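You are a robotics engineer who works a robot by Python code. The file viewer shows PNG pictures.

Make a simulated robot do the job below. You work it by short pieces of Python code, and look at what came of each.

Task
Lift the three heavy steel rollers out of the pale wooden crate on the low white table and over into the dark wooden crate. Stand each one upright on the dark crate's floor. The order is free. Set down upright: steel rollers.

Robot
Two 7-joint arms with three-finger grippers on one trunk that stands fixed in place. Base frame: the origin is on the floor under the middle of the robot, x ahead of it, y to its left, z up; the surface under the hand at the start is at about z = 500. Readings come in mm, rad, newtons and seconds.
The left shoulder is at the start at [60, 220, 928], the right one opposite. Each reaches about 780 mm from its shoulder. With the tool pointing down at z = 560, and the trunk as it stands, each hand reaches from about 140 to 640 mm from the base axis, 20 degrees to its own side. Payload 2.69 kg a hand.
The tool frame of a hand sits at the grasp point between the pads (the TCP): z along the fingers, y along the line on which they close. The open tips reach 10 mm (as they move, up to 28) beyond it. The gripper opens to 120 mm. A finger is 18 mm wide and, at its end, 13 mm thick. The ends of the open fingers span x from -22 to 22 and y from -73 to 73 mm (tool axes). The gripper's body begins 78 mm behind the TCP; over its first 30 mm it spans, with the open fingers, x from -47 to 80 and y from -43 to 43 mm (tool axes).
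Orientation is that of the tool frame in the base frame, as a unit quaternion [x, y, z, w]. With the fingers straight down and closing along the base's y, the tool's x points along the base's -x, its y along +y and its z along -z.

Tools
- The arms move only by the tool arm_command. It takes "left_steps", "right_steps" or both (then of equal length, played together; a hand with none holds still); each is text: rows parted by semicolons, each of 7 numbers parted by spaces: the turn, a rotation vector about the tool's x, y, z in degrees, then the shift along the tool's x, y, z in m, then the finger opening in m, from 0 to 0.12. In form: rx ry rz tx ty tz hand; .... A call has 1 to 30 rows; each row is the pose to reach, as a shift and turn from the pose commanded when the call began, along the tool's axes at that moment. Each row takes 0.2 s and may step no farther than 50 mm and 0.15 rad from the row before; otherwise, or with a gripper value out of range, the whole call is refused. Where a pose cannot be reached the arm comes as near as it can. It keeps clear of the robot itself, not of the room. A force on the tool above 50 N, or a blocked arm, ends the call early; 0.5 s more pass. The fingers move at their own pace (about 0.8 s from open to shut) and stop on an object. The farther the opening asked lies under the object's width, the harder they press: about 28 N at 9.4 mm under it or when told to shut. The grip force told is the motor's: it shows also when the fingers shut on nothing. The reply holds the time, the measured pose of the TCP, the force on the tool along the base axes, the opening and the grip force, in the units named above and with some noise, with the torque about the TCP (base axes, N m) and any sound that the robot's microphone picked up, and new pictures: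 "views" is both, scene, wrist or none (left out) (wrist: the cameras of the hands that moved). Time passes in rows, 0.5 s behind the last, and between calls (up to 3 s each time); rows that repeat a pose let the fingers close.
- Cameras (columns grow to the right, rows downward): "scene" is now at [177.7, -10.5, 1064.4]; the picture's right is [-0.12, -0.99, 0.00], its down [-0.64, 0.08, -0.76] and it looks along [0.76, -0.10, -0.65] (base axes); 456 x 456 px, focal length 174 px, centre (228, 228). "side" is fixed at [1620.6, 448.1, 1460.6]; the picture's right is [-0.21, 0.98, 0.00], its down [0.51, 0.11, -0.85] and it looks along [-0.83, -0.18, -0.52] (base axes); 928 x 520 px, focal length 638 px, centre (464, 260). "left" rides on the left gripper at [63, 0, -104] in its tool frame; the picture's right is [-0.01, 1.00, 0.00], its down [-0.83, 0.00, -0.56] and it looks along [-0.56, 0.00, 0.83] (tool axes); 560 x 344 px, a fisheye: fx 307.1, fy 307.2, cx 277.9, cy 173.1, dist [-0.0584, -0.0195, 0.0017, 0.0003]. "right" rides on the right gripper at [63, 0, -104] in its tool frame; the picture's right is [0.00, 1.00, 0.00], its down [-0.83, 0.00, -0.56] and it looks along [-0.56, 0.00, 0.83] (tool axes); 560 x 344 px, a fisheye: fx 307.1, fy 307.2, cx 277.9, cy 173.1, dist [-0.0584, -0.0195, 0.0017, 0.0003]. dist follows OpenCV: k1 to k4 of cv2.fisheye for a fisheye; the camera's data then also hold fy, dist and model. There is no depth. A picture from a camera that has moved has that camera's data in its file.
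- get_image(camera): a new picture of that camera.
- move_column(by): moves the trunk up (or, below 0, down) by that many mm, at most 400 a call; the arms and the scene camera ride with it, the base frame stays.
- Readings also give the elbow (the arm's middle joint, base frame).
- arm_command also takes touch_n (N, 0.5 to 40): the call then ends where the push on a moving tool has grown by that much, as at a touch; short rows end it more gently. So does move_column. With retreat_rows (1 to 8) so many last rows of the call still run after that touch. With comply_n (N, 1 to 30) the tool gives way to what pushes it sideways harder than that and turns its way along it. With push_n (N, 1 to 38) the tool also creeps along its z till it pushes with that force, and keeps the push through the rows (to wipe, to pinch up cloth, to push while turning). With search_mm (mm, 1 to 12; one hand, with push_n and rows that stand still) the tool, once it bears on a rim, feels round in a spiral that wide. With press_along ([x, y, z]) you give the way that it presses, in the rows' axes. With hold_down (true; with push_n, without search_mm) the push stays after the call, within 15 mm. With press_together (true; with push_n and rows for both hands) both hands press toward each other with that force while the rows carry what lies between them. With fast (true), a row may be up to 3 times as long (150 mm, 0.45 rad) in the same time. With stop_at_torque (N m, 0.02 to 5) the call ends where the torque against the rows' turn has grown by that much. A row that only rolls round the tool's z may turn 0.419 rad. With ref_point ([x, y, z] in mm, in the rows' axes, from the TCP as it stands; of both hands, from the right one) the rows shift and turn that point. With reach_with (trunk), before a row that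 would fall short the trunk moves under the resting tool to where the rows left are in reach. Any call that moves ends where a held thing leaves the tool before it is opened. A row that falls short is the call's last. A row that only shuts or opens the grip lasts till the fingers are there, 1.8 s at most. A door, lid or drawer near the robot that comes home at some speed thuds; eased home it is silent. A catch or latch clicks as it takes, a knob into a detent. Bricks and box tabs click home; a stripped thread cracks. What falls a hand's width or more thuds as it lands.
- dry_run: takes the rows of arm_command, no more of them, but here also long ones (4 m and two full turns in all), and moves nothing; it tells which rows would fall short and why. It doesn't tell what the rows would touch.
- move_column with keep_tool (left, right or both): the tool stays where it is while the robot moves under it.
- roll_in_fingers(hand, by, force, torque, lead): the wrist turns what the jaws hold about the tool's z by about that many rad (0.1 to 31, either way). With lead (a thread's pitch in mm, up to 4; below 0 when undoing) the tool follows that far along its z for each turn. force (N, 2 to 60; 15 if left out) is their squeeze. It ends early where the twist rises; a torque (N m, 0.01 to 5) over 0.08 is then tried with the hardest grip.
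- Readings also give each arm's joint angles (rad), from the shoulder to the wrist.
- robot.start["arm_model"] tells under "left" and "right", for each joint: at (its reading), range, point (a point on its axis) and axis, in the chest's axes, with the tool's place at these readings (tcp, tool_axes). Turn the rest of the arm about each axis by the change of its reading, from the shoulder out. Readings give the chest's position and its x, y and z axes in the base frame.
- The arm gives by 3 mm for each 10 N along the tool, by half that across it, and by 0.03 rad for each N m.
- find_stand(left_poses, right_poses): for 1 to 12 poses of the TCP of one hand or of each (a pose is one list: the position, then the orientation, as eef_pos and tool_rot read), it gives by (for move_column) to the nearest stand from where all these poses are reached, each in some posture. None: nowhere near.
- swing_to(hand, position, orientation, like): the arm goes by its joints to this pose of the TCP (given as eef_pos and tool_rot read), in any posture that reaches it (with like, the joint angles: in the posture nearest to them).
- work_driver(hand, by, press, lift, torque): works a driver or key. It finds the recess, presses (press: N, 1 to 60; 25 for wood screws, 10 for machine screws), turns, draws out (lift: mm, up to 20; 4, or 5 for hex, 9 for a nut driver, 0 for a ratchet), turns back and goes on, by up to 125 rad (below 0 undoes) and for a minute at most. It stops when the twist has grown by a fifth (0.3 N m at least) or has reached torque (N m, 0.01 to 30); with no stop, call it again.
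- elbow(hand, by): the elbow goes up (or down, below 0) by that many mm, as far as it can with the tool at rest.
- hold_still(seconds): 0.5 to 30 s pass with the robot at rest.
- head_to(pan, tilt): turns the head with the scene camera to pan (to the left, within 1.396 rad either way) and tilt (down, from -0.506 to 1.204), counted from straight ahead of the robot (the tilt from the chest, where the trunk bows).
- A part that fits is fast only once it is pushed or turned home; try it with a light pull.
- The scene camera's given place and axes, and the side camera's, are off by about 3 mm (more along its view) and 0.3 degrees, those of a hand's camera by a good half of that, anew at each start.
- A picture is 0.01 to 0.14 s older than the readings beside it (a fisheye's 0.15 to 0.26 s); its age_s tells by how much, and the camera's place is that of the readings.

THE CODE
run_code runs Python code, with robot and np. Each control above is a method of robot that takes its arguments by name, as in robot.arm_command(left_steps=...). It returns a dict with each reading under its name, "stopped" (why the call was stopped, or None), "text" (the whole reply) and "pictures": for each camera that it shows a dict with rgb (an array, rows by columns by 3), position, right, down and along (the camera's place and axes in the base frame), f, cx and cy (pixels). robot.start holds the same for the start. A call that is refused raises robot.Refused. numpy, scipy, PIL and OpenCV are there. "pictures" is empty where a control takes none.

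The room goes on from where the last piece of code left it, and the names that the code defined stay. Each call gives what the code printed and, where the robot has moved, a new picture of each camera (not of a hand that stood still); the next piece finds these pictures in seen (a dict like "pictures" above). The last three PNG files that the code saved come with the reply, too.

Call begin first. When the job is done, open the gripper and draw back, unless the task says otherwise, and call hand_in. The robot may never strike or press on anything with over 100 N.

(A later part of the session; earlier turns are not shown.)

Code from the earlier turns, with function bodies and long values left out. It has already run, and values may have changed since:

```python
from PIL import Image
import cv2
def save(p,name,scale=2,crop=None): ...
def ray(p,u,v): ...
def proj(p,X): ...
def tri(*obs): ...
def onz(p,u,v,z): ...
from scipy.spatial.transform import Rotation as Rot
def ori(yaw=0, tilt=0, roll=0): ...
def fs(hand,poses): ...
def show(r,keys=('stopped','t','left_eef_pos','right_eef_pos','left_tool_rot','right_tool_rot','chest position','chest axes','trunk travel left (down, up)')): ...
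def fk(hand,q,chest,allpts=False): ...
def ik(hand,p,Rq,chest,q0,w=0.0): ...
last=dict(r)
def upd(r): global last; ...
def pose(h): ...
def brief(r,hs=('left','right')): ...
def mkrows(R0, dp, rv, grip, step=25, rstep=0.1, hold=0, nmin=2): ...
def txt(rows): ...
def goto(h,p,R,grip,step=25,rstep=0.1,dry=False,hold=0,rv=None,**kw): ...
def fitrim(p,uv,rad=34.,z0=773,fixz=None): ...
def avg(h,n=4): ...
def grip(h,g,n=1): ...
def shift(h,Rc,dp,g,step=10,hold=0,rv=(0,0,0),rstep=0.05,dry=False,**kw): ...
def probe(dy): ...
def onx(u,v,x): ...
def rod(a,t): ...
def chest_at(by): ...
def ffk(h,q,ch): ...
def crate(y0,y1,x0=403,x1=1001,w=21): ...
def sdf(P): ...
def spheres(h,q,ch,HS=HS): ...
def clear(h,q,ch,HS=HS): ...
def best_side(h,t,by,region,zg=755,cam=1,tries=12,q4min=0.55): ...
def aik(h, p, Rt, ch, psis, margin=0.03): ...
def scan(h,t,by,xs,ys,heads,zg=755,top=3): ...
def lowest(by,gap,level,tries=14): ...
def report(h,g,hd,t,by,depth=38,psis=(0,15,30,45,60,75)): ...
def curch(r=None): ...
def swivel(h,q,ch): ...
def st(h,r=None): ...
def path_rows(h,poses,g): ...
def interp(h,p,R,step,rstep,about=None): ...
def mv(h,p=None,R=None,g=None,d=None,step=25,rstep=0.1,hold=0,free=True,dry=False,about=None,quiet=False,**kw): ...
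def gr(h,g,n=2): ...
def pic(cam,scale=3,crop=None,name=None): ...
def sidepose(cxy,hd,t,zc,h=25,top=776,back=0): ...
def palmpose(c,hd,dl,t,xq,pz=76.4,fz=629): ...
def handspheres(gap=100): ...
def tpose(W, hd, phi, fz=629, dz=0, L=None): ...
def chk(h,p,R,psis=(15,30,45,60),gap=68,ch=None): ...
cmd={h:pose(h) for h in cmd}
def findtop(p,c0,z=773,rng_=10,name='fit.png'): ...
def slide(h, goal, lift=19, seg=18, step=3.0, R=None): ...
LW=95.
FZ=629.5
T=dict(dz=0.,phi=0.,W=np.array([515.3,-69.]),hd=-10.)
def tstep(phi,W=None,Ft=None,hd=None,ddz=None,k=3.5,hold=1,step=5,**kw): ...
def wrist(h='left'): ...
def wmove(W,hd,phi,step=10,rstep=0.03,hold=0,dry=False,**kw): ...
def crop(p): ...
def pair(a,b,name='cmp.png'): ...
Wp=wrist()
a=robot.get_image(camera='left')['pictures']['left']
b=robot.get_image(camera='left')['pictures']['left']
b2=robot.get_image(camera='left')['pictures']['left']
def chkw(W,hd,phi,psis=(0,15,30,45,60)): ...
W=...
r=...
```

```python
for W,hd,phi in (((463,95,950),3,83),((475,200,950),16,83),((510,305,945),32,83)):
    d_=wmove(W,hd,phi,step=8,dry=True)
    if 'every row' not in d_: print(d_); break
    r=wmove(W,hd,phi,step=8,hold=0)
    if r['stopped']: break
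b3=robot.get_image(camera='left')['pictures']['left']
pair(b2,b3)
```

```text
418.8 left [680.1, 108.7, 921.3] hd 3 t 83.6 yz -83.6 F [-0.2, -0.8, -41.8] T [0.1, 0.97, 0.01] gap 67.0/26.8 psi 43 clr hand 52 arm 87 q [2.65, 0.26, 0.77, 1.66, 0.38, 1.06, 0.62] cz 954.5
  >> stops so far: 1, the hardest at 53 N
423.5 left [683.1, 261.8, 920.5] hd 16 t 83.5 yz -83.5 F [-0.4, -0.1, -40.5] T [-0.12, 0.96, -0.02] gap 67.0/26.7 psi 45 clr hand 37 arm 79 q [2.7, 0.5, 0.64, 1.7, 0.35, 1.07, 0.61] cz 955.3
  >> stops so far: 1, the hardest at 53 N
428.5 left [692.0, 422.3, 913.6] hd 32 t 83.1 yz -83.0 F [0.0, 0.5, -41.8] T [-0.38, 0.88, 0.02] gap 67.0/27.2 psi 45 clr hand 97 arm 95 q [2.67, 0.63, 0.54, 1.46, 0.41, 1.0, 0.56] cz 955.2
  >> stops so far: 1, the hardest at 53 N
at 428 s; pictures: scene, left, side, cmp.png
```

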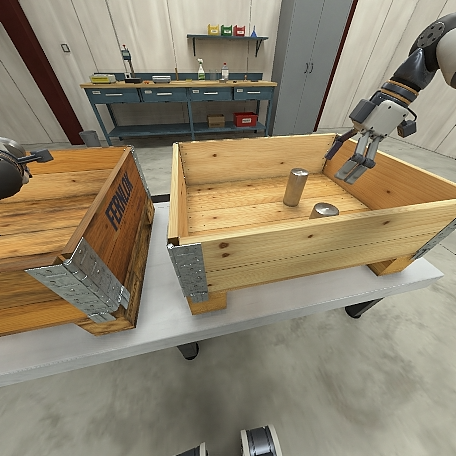

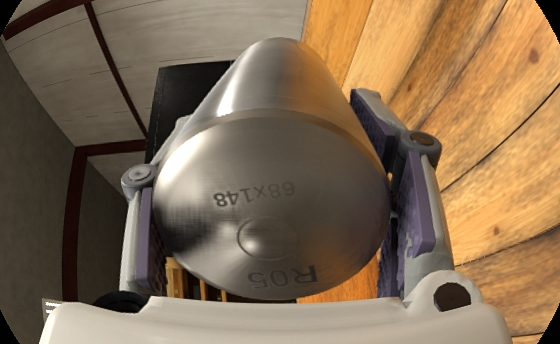

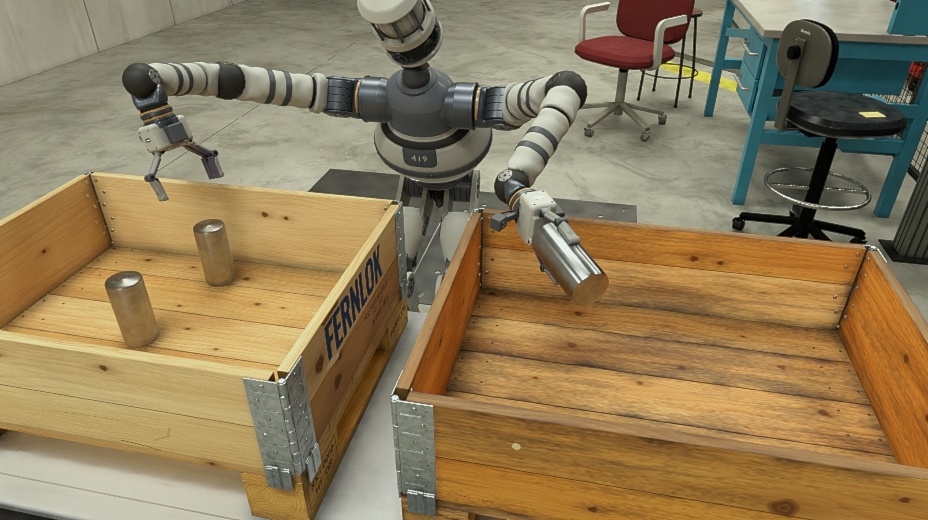

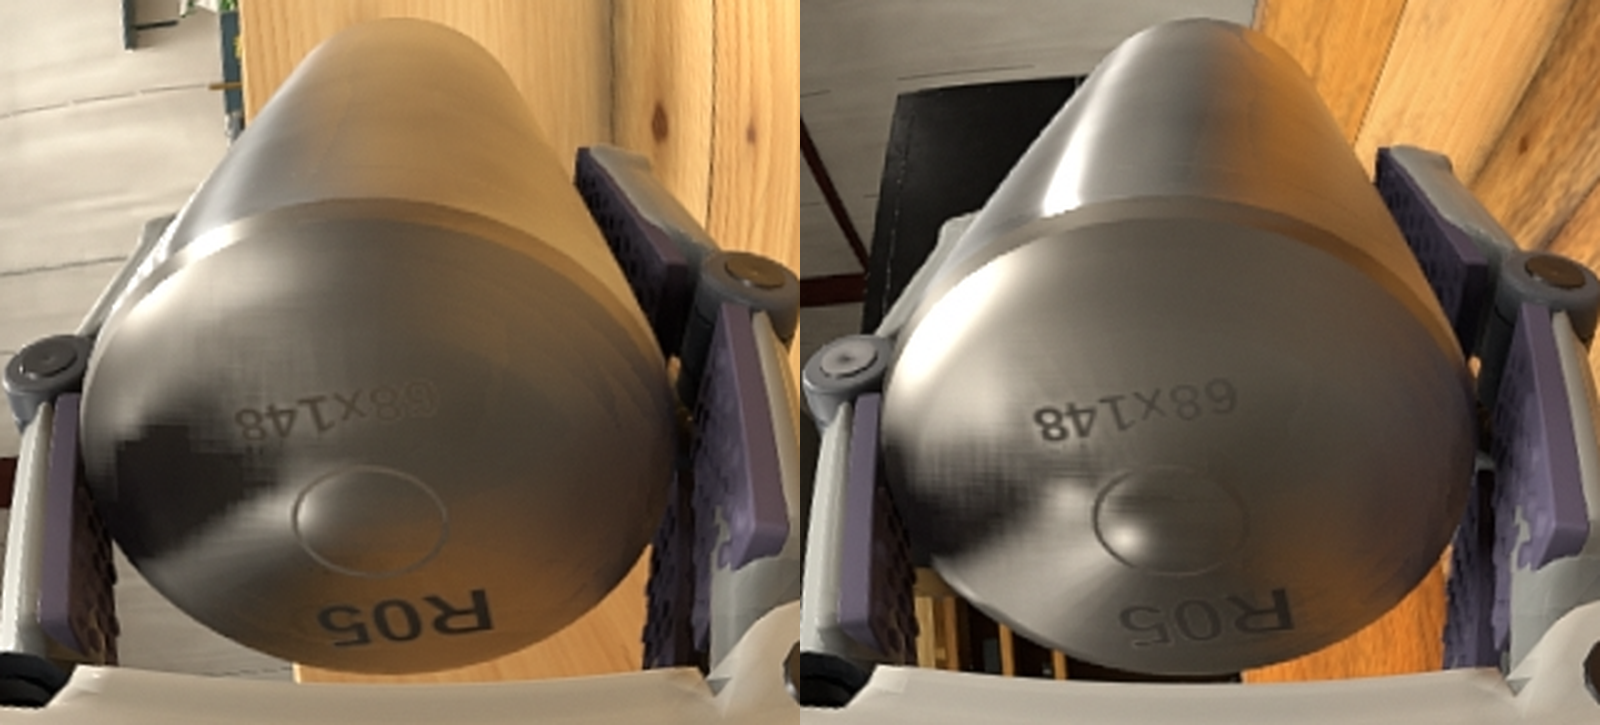

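```python
r=wmove((535,320,880),35,81,step=5)
if not r['stopped']: r=wmove((546,326,836),35,79,step=4,hold=1)
if not r['stopped']:
    r=upd(robot.elbow(hand='left',by=18)); st('left')
b4=robot.get_image(camera='left')['pictures']['left']
pair(b3,b4)
```

```text
432.5 left [711.4, 445.3, 840.2] hd 35 t 81.3 yz -81.2 F [-0.3, -1.1, -41.7] T [-0.43, 0.88, -0.06] gap 67.0/27.1 psi 42 clr hand 62 arm 56 q [2.44, 0.58, 0.56, 1.25, 0.38, 0.95, 0.65] cz 955.2
  >> stops so far: 1, the hardest at 53 N
436.3 left [723.2, 449.4, 789.7] hd 35 t 79.3 yz -79.2 F [0.2, 0.0, -41.0] T [-0.46, 0.91, 0.01] gap 67.0/27.1 psi 39 clr hand 57 arm 31 q [2.29, 0.53, 0.57, 1.09, 0.37, 0.88, 0.7] cz 955.2
  >> stops so far: 1, the hardest at 53 N
437.4 left [717.8, 445.0, 774.5] hd 34 t 77.6 yz -77.5 F [1.9, 1.3, -41.5] T [-0.4, 0.89, -0.03] gap 67.3/27.5 psi 25 clr hand 55 arm 31 q [2.34, 0.42, 0.33, 1.11, 0.47, 0.82, 0.87] cz 957.9 STOP stopped (left hand): the force on the tool passed its limit at 53 N (the readings are from after the stop); the commanded pose is now the measured one
  >> stops so far: 2, the hardest at 53 N
  >> stopped (left hand): the force on the tool passed its limit at 53 N (the readings are from after the stop); the commanded pose is now the measured one
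at 437 s; hardest force stop 53 N; pictures: scene, left, side, cmp.png
```

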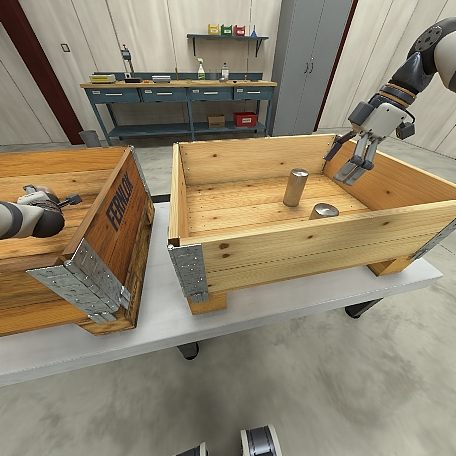

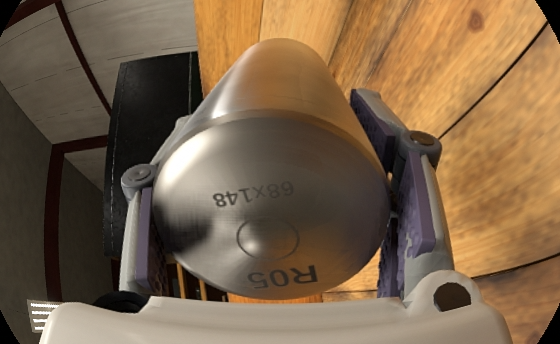

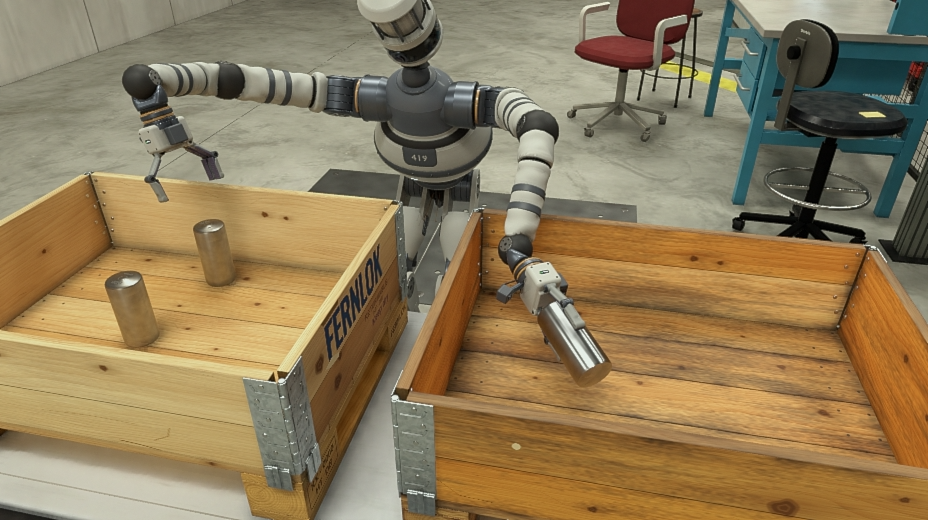

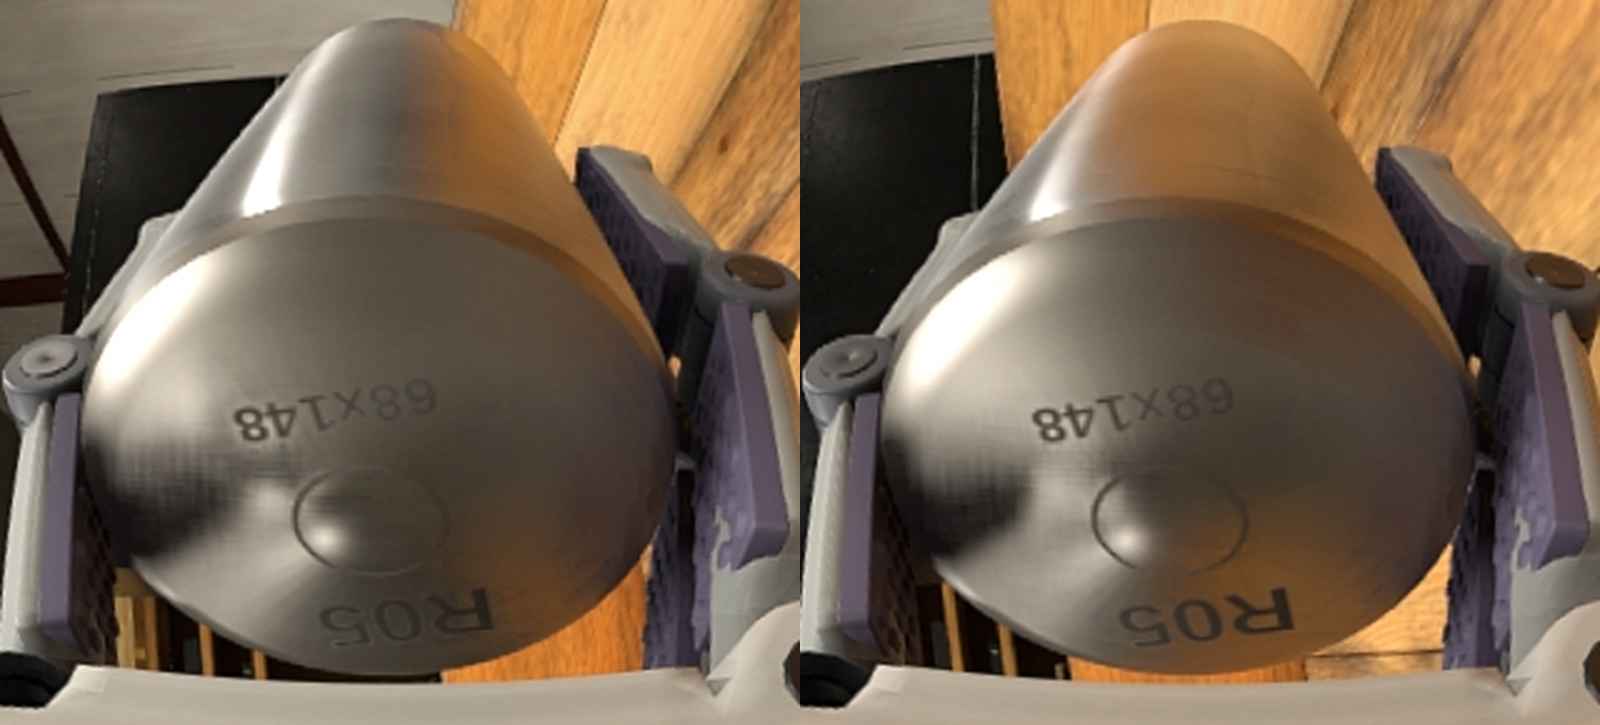

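```python
cmd['left']=pose('left'); W=wrist();print(W)
r=wmove((546,326,808),35,72,step=2.5,rstep=0.012)
if not r['stopped']: r=wmove((546,326,804),35,66.5,step=2,rstep=0.010,hold=1)
if not r['stopped']:
    for i in range(10):
        r=wmove((546,326,804-1.2*(i+1)),35,66.5-0.35*(i+1),step=1,rstep=0.004,hold=1)
        if r['stopped'] or r['left_contact_force'][2]>-30: break
b5=robot.get_image(camera='left')['pictures']['left']
pair(b4,b5); pic('side',5,(460,220,680,440))
```

```text
[539.90389852 324.03657194 821.96489388]
441.0 left [718.7, 447.4, 741.7] hd 35 t 72.4 yz -72.4 F [-0.2, 0.1, -40.8] T [-0.36, 0.78, 0.01] gap 67.3/27.5 psi 25 clr hand 58 arm 24 q [2.27, 0.41, 0.35, 1.02, 0.57, 0.73, 0.79] cz 958.7
  >> stops so far: 2, the hardest at 53 N
444.6 left [712.9, 443.3, 718.3] hd 35 t 67.2 yz -67.2 F [0.0, 0.7, -40.8] T [-0.37, 0.81, 0.04] gap 67.0/27.4 psi 25 clr hand 36 arm 20 q [2.26, 0.41, 0.35, 1.01, 0.66, 0.67, 0.72] cz 958.7
  >> stops so far: 2, the hardest at 53 N
445.8 left [711.7, 442.4, 716.5] hd 35 t 66.5 yz -66.5 F [-0.2, -0.2, -40.7] T [-0.41, 0.76, -0.01] gap 67.0/27.9 psi 25 clr hand 32 arm 20 q [2.25, 0.4, 0.35, 1.01, 0.68, 0.66, 0.71] cz 958.7
  >> stops so far: 2, the hardest at 53 N
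447.1 left [710.6, 441.6, 712.8] hd 35 t 66.2 yz -66.2 F [-0.6, 1.0, -41.0] T [-0.39, 0.79, 0.0] gap 67.0/27.5 psi 25 clr hand 31 arm 19 q [2.25, 0.41, 0.35, 1.01, 0.68, 0.66, 0.7] cz 958.7
  >> stops so far: 2, the hardest at 53 N
448.6 left [710.6, 441.8, 711.2] hd 35 t 66.1 yz -66.1 F [0.8, -0.4, -40.6] T [-0.39, 0.81, -0.03] gap 67.0/27.6 psi 25 clr hand 29 arm 19 q [2.25, 0.4, 0.35, 1.0, 0.69, 0.66, 0.7] cz 958.7
  >> stops so far: 2, the hardest at 53 N
449.9 left [710.3, 441.8, 708.9] hd 35 t 65.6 yz -65.6 F [0.8, 0.1, -40.2] T [-0.46, 0.81, -0.01] gap 67.0/27.5 psi 25 clr hand 26 arm 18 q [2.24, 0.4, 0.35, 1.0, 0.69, 0.65, 0.7] cz 958.7
  >> stops so far: 2, the hardest at 53 N
451.2 left [708.8, 441.2, 707.4] hd 35 t 65.2 yz -65.2 F [0.3, -0.1, -40.9] T [-0.4, 0.79, 0.03] gap 67.0/27.2 psi 25 clr hand 24 arm 18 q [2.24, 0.41, 0.35, 1.0, 0.7, 0.64, 0.69] cz 958.7
  >> stops so far: 2, the hardest at 53 N
452.5 left [708.8, 441.0, 704.5] hd 35 t 65.2 yz -65.2 F [0.9, -0.3, -40.7] T [-0.38, 0.79, 0.02] gap 67.0/28.1 psi 25 clr hand 21 arm 16 q [2.24, 0.4, 0.35, 1.0, 0.69, 0.65, 0.7] cz 958.7
  >> stops so far: 2, the hardest at 53 N
453.8 left [708.4, 440.5, 704.0] hd 35 t 65.2 yz -65.2 F [0.7, 0.1, -38.9] T [-0.27, 0.59, 0.03] gap 67.0/27.2 psi 25 clr hand 20 arm 15 q [2.23, 0.4, 0.36, 1.0, 0.7, 0.65, 0.69] cz 958.8
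  >> stops so far: 2, the hardest at 53 N
455.1 left [708.7, 440.1, 705.0] hd 35 t 65.2 yz -65.2 F [-1.3, 0.7, -34.0] T [-0.06, 0.52, 0.08] gap 67.0/27.2 psi 25 clr hand 20 arm 14 q [2.23, 0.4, 0.36, 0.99, 0.7, 0.65, 0.69] cz 957.8
  >> stops so far: 2, the hardest at 53 N
456.4 left [708.6, 439.6, 704.5] hd 35 t 65.5 yz -65.5 F [-2.6, -0.2, -30.6] T [0.03, 0.33, 0.05] gap 67.0/27.7 psi 25 clr hand 19 arm 13 q [2.22, 0.4, 0.36, 0.99, 0.7, 0.66, 0.7] cz 957.8
  >> stops so far: 2, the hardest at 53 N
457.8 left [708.0, 439.4, 702.4] hd 35 t 65.6 yz -65.6 F [-1.6, -2.8, -25.9] T [0.1, 0.01, -0.13] gap 67.0/27.0 psi 25 clr hand 19 arm 13 q [2.22, 0.4, 0.36, 0.99, 0.69, 0.65, 0.7] cz 957.8
  >> stops so far: 2, the hardest at 53 N
at 458 s; pictures: scene, left, side, cmp.png, side.png
```

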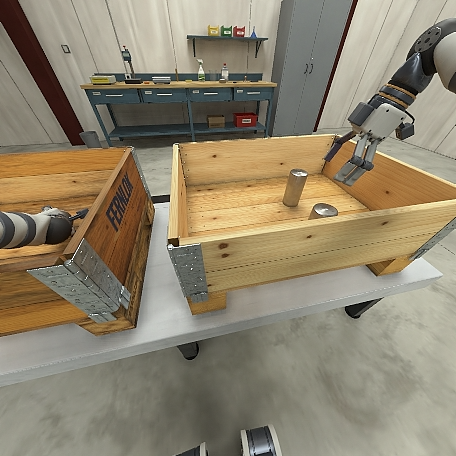

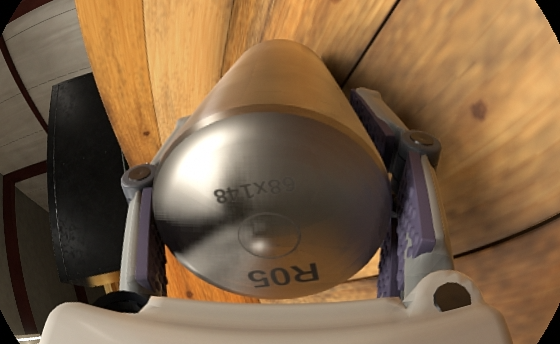

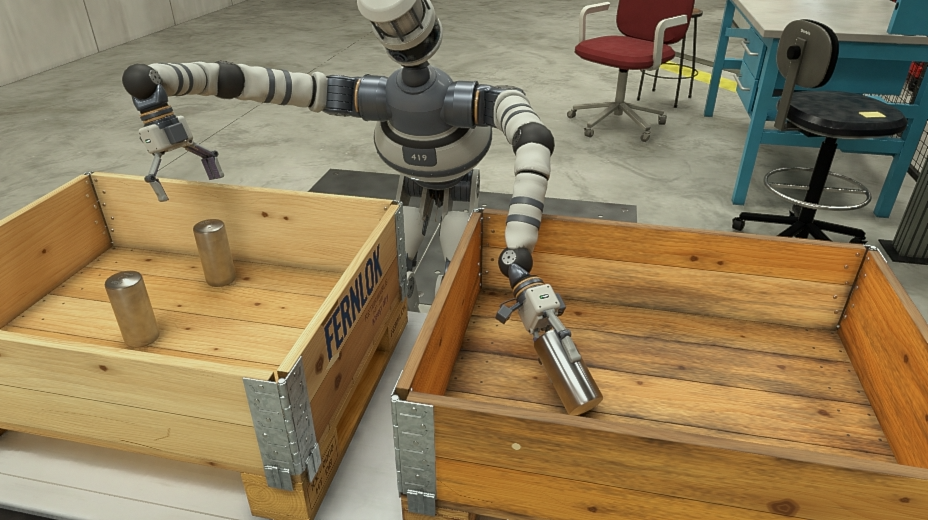

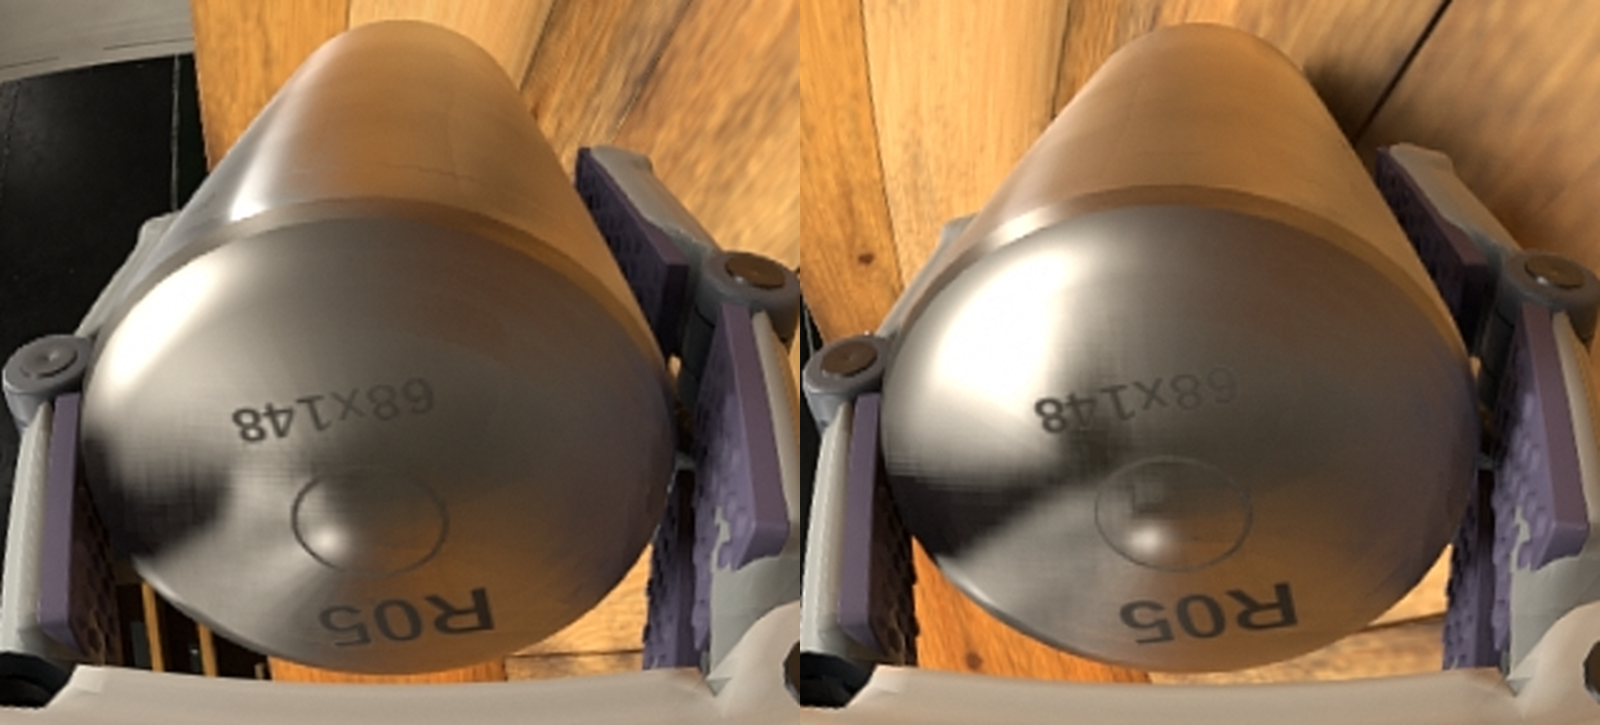

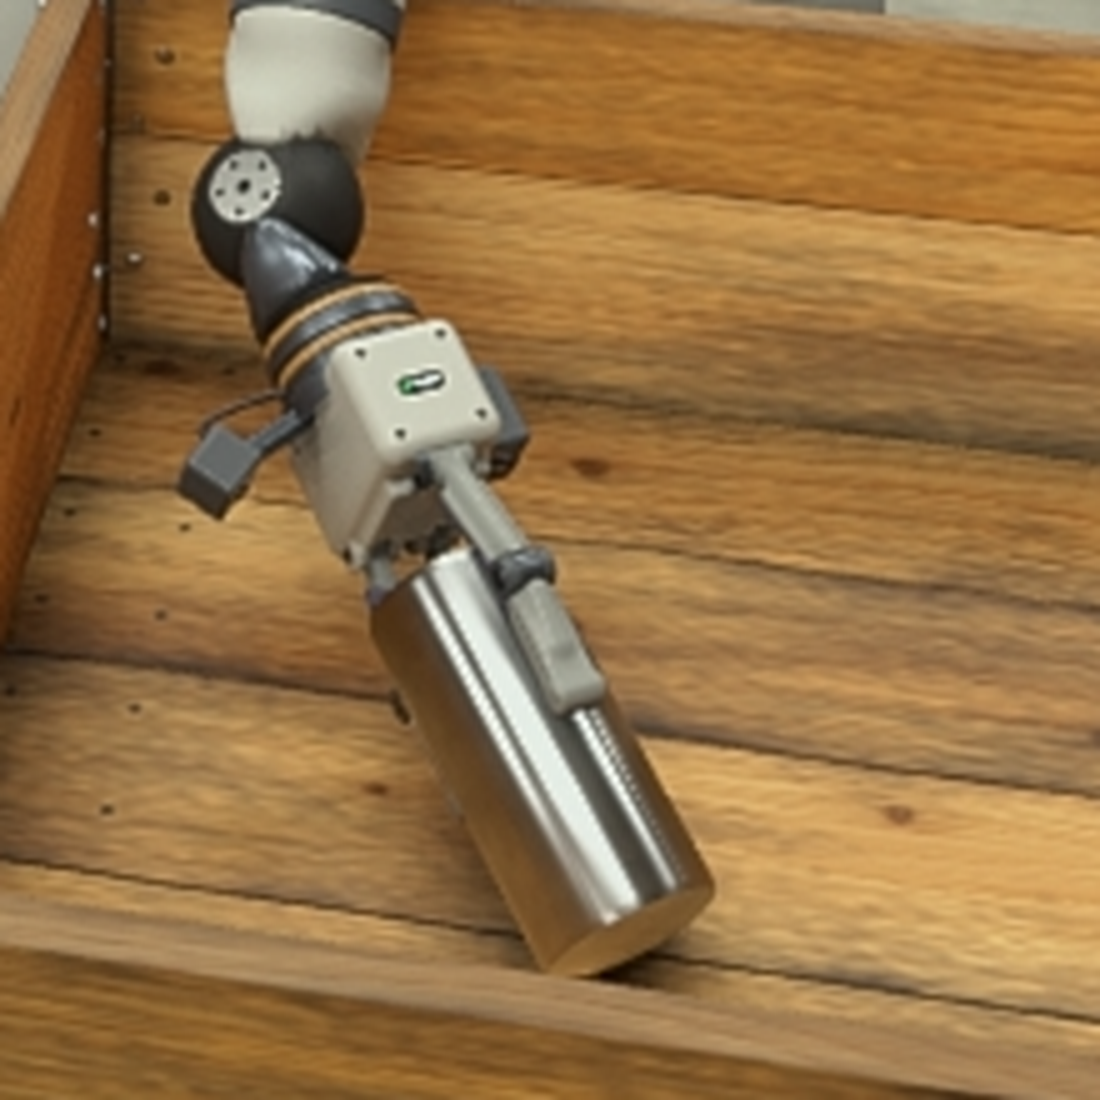

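```python
def rebase(L):
    global LW
    LW=L; pm,Rm=pose('left'); z=Rm.as_matrix()[:,2]
    cmd['left']=(pm+[0,0,-last['left_contact_force'][2]/2.8],Rm)
    T['phi']=np.degrees(np.arccos(-z[2])); T['hd']=np.degrees(np.arctan2(z[1],z[0])); T['W']=wrist()[:2]
    T['dz']=cmd['left'][0][2]-tpose(T['W'],T['hd'],T['phi'],FZ,0)[0][2]; print(T)
def st(h,r=None):
    r=r or last; q=np.array(r[h+'_joint angles']);ch=curch(r); HSg=handspheres(r[h+'_finger_gap']); c=clear(h,q,ch,HSg); n=len(HSg)
    Rm=Rot.from_quat(r[h+'_tool_rot']).as_matrix()
    print(f"{r['t']} {h[0]} {r[h+'_eef_pos']} hd {np.degrees(np.arctan2(Rm[1,2],Rm[0,2])):.0f} t {np.degrees(np.arccos(min(1,-Rm[2,2]))):.1f} xz {np.degrees(np.arcsin(Rm[2,0])):.1f} F {r[h+'_contact_force']} T {r[h+'_wrist_torque']} gap {r[h+'_finger_gap']}/{r[h+'_finger_force']} psi {swivel(h,q,ch):.0f} clr {c[:n].min():.0f}/{c[n:].min():.0f} q {q.round(1).tolist()} cz {r['chest position'][2]}"+(f" STOP {r['stopped']}" if r['stopped'] else ''))
    known=('t:','left_','right_','trunk travel','chest ','head pan','left joints allow','right joints allow','stops so far','stopped')
    for l in r['text'].splitlines():
        if not l.startswith(known): print('  >>',l)
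rebase(102.)
for phi in (63,60,56,52,48,44,40,36,32):
    r=tstep(phi,Ft=np.interp(phi,[30,45,60],[17,21,24]))
    if r['stopped'] or r['left_finger_gap']>72: break
b6=robot.get_image(camera='left')['pictures']['left']
pair(b5,b6); pic('side',5,(460,220,680,440))
```

```text
{'dz': np.float64(9.929114503310188), 'phi': np.float64(65.57709925471177), 'W': array([543.51789465, 324.59203127]), 'hd': np.float64(34.914914157746956)}
phi 63 dz 9.4 | 459.0 l [704.9, 439.5, 704.6] hd 35 t 63.2 xz 0.2 F [2.7, 2.6, -30.8] T [0.13, 0.15, 0.02] gap 67.0/26.6 psi 25 clr 20/19 q [2.3, 0.4, 0.4, 1.0, 0.8, 0.6, 0.6] cz 957.8
phi 60 dz 7.4 | 460.3 l [701.6, 435.5, 708.8] hd 35 t 60.3 xz 0.2 F [2.1, 2.5, -28.4] T [0.19, 0.04, 0.02] gap 67.0/27.2 psi 26 clr 24/28 q [2.3, 0.4, 0.4, 1.0, 0.8, 0.6, 0.6] cz 957.8
phi 56 dz 6.0 | 462.0 l [695.3, 431.8, 711.9] hd 35 t 56.9 xz -0.1 F [3.8, 4.3, -27.6] T [0.37, -0.05, 0.03] gap 67.0/26.5 psi 26 clr 28/38 q [2.3, 0.4, 0.3, 1.1, 1.0, 0.6, 0.5] cz 957.8
phi 52 dz 4.5 | 463.6 l [688.4, 427.2, 716.3] hd 36 t 52.9 xz -0.2 F [3.1, 1.2, -23.6] T [0.34, -0.06, 0.04] gap 67.0/26.3 psi 27 clr 35/50 q [2.4, 0.4, 0.3, 1.1, 1.1, 0.6, 0.3] cz 957.8
phi 48 dz 3.9 | 465.4 l [680.1, 421.0, 721.0] hd 35 t 48.9 xz 0.0 F [3.5, 3.3, -25.2] T [0.48, -0.28, 0.02] gap 67.0/26.6 psi 28 clr 40/60 q [2.4, 0.4, 0.4, 1.1, 1.3, 0.6, 0.2] cz 957.8
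phi 44 dz 2.6 | 467.0 l [673.3, 414.4, 722.8] hd 35 t 45.7 xz 0.0 F [1.4, 1.8, -18.1] T [0.68, -0.37, 0.03] gap 67.0/26.8 psi 30 clr 43/64 q [2.5, 0.5, 0.4, 1.1, 1.4, 0.6, 0.0] cz 957.9
phi 40 dz 3.1 | 468.5 l [664.2, 408.3, 728.2] hd 35 t 41.9 xz 0.1 F [3.5, 2.6, -17.0] T [0.56, -0.53, 0.01] gap 67.0/26.4 psi 33 clr 48/72 q [2.5, 0.5, 0.4, 1.2, 1.5, 0.6, -0.1] cz 957.8
phi 36 dz 3.5 | 470.0 l [654.6, 402.8, 731.6] hd 35 t 37.7 xz 0.0 F [4.2, 4.7, -17.4] T [0.7, -0.65, 0.04] gap 67.0/27.5 psi 36 clr 51/82 q [2.5, 0.5, 0.5, 1.2, 1.6, 0.7, -0.2] cz 957.9
phi 32 dz 3.6 | 471.6 l [644.5, 396.3, 734.6] hd 35 t 34.1 xz 0.3 F [6.0, 4.6, -16.8] T [0.71, -0.77, -0.01] gap 67.0/27.0 psi 39 clr 47/88 q [2.5, 0.5, 0.5, 1.2, 1.7, 0.7, -0.3] cz 957.8
at 472 s; pictures: scene, left, side, cmp.png, side.png
```

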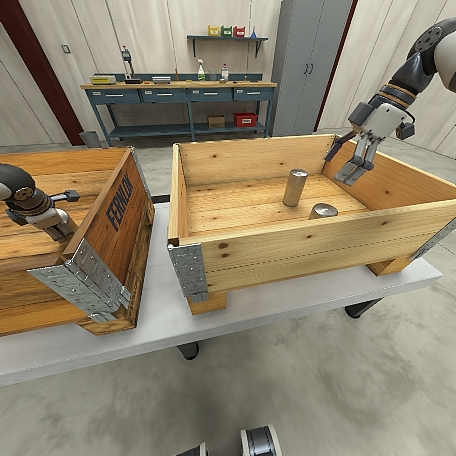

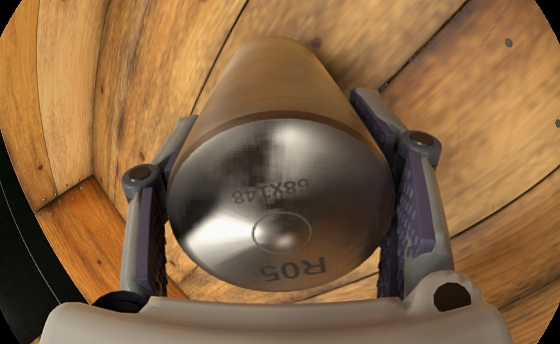

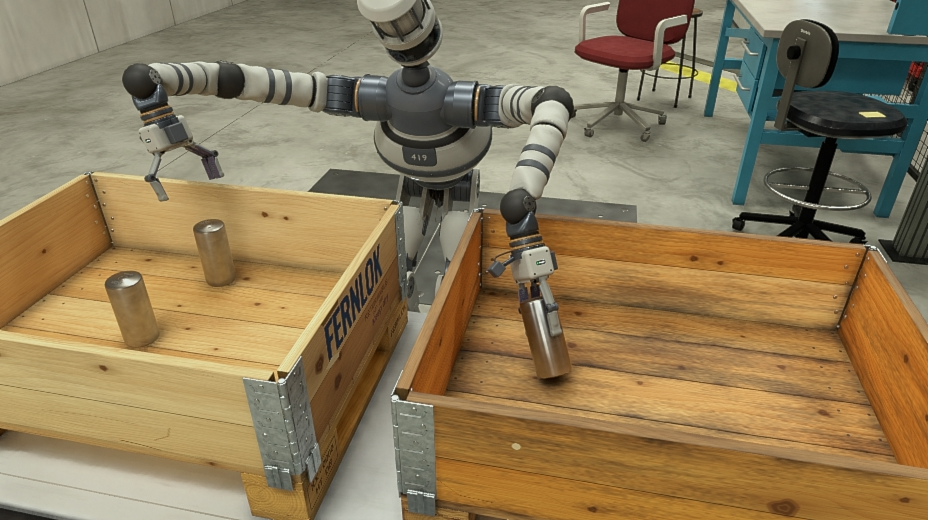

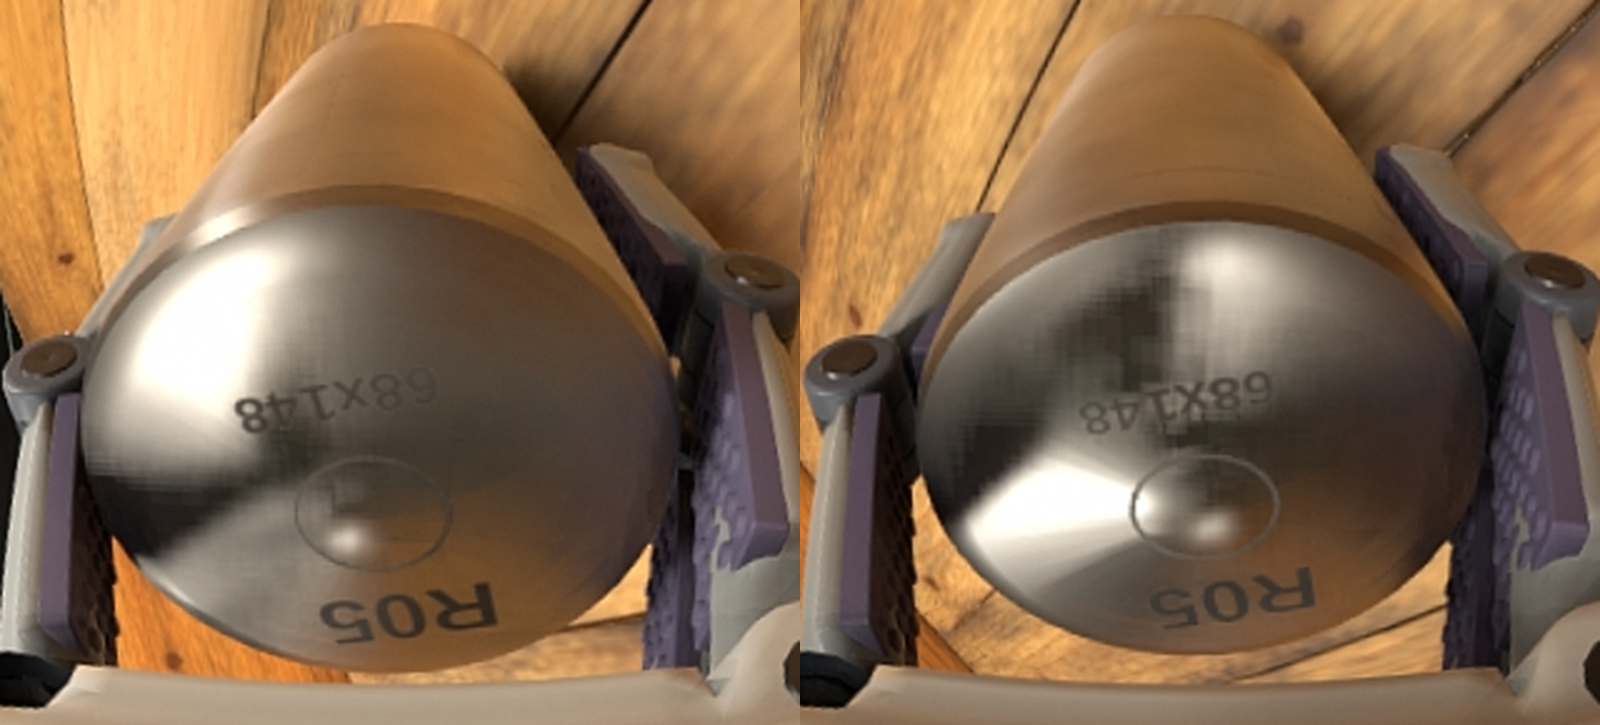

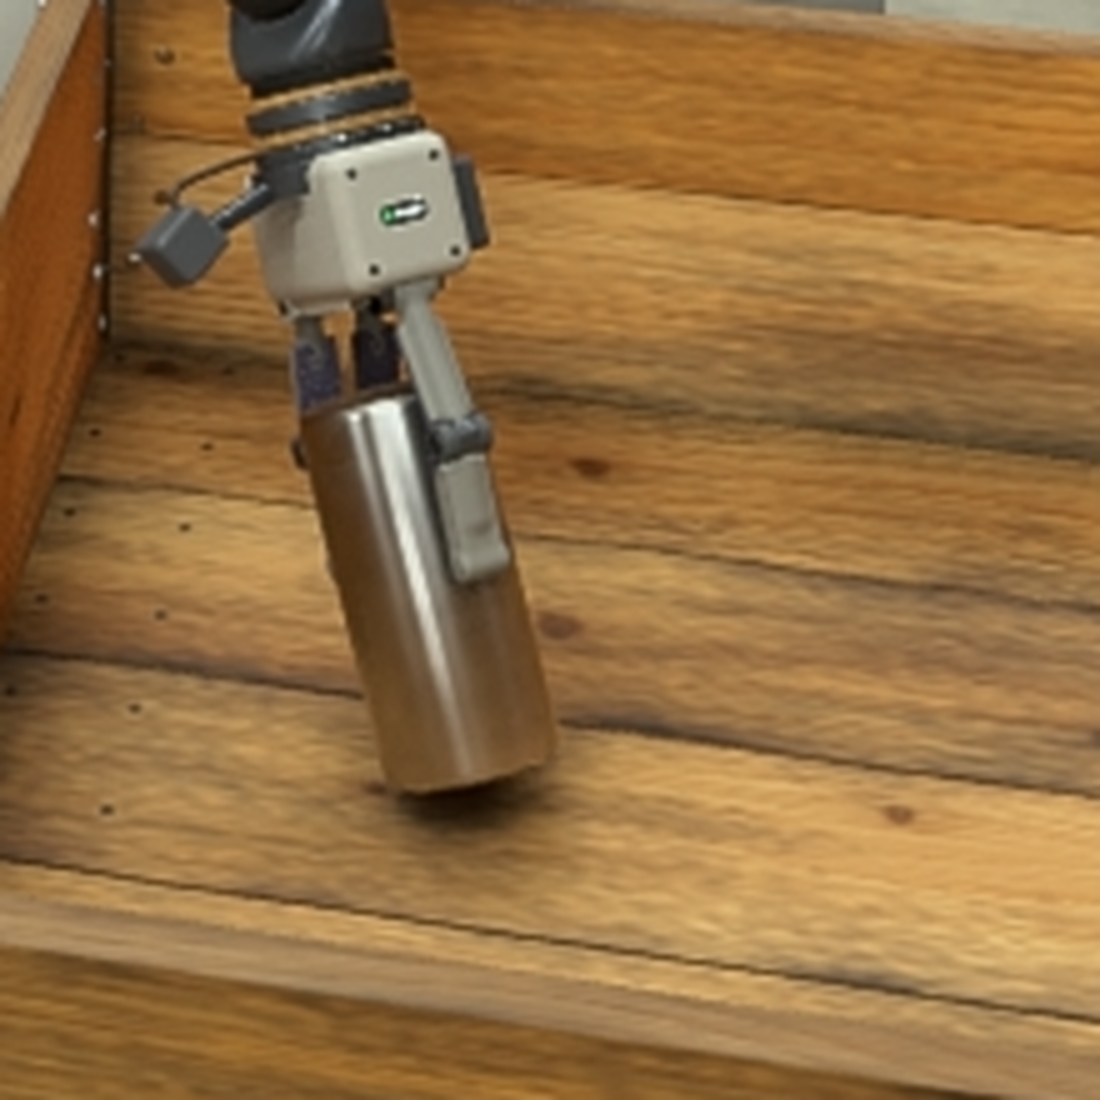

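```python
Wa=T['W'].copy();Wb=np.array([566,365.])
for phi in (28,24,20,16,12,8,4,1.5,0):
    r=tstep(phi,Wa+(Wb-Wa)*(32-phi)/32,Ft=16)
    if r['stopped'] or r['left_finger_gap']>72: break
b7=robot.get_image(camera='left')['pictures']['left']
pair(b6,b7); pic('side',5,(460,180,680,400))
```

```text
phi 28 dz 3.3 | 473.4 l [636.3, 391.3, 735.9] hd 34 t 29.9 xz 0.4 F [7.1, 3.4, -15.5] T [0.51, -0.77, -0.02] gap 67.0/27.0 psi 42 clr 48/99 q [2.5, 0.6, 0.6, 1.2, 1.8, 0.8, -0.4] cz 957.9
phi 24 dz 3.5 | 474.9 l [626.1, 388.4, 737.0] hd 34 t 25.6 xz 0.4 F [5.9, 2.5, -14.9] T [0.4, -0.48, -0.02] gap 67.0/26.8 psi 44 clr 49/106 q [2.5, 0.6, 0.6, 1.1, 1.8, 0.9, -0.5] cz 957.9
phi 20 dz 3.8 | 476.4 l [620.4, 386.1, 738.9] hd 34 t 22.2 xz 0.5 F [7.2, 4.1, -13.0] T [0.65, -0.67, -0.04] gap 67.0/26.9 psi 46 clr 52/110 q [2.5, 0.6, 0.6, 1.1, 1.9, 0.9, -0.6] cz 957.9
phi 16 dz 4.7 | 478.1 l [610.2, 383.0, 740.4] hd 35 t 17.5 xz 0.3 F [7.1, 3.5, -16.2] T [0.35, -0.46, -0.01] gap 67.0/27.1 psi 48 clr 55/114 q [2.5, 0.6, 0.7, 1.1, 2.0, 1.0, -0.7] cz 957.9
phi 12 dz 4.6 | 479.8 l [602.1, 379.1, 740.2] hd 33 t 13.6 xz 0.5 F [7.9, 3.5, -16.8] T [0.3, -0.43, -0.01] gap 67.0/27.2 psi 50 clr 57/116 q [2.5, 0.6, 0.7, 1.0, 2.0, 1.1, -0.7] cz 957.8
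phi 8 dz 4.4 | 481.2 l [592.2, 375.9, 739.0] hd 32 t 9.0 xz 0.5 F [5.2, 3.1, -14.3] T [0.16, -0.1, 0.0] gap 67.0/26.7 psi 51 clr 58/117 q [2.4, 0.6, 0.7, 1.0, 2.1, 1.2, -0.8] cz 957.5
phi 4 dz 4.9 | 482.7 l [582.5, 372.7, 738.7] hd 31 t 5.5 xz 0.4 F [7.6, 3.6, -14.7] T [0.21, -0.22, 0.03] gap 67.0/26.4 psi 52 clr 59/117 q [2.4, 0.6, 0.8, 0.9, 2.1, 1.2, -0.8] cz 957.5
phi 1.5 dz 5.2 | 484.0 l [574.6, 368.4, 736.0] hd 29 t 1.7 xz 0.2 F [4.8, 2.2, -14.7] T [-0.07, 0.21, 0.02] gap 67.0/26.8 psi 52 clr 59/115 q [2.4, 0.6, 0.8, 0.9, 2.2, 1.3, -0.9] cz 957.4
phi 0 dz 5.6 | 485.2 l [571.3, 367.8, 736.9] hd -16 t 0.6 xz 0.5 F [7.1, 2.8, -16.8] T [0.11, 0.07, 0.01] gap 67.0/26.7 psi 53 clr 61/115 q [2.4, 0.6, 0.8, 0.9, 2.2, 1.3, -0.9] cz 957.4
at 485 s; pictures: scene, left, side, cmp.png, side.png
```

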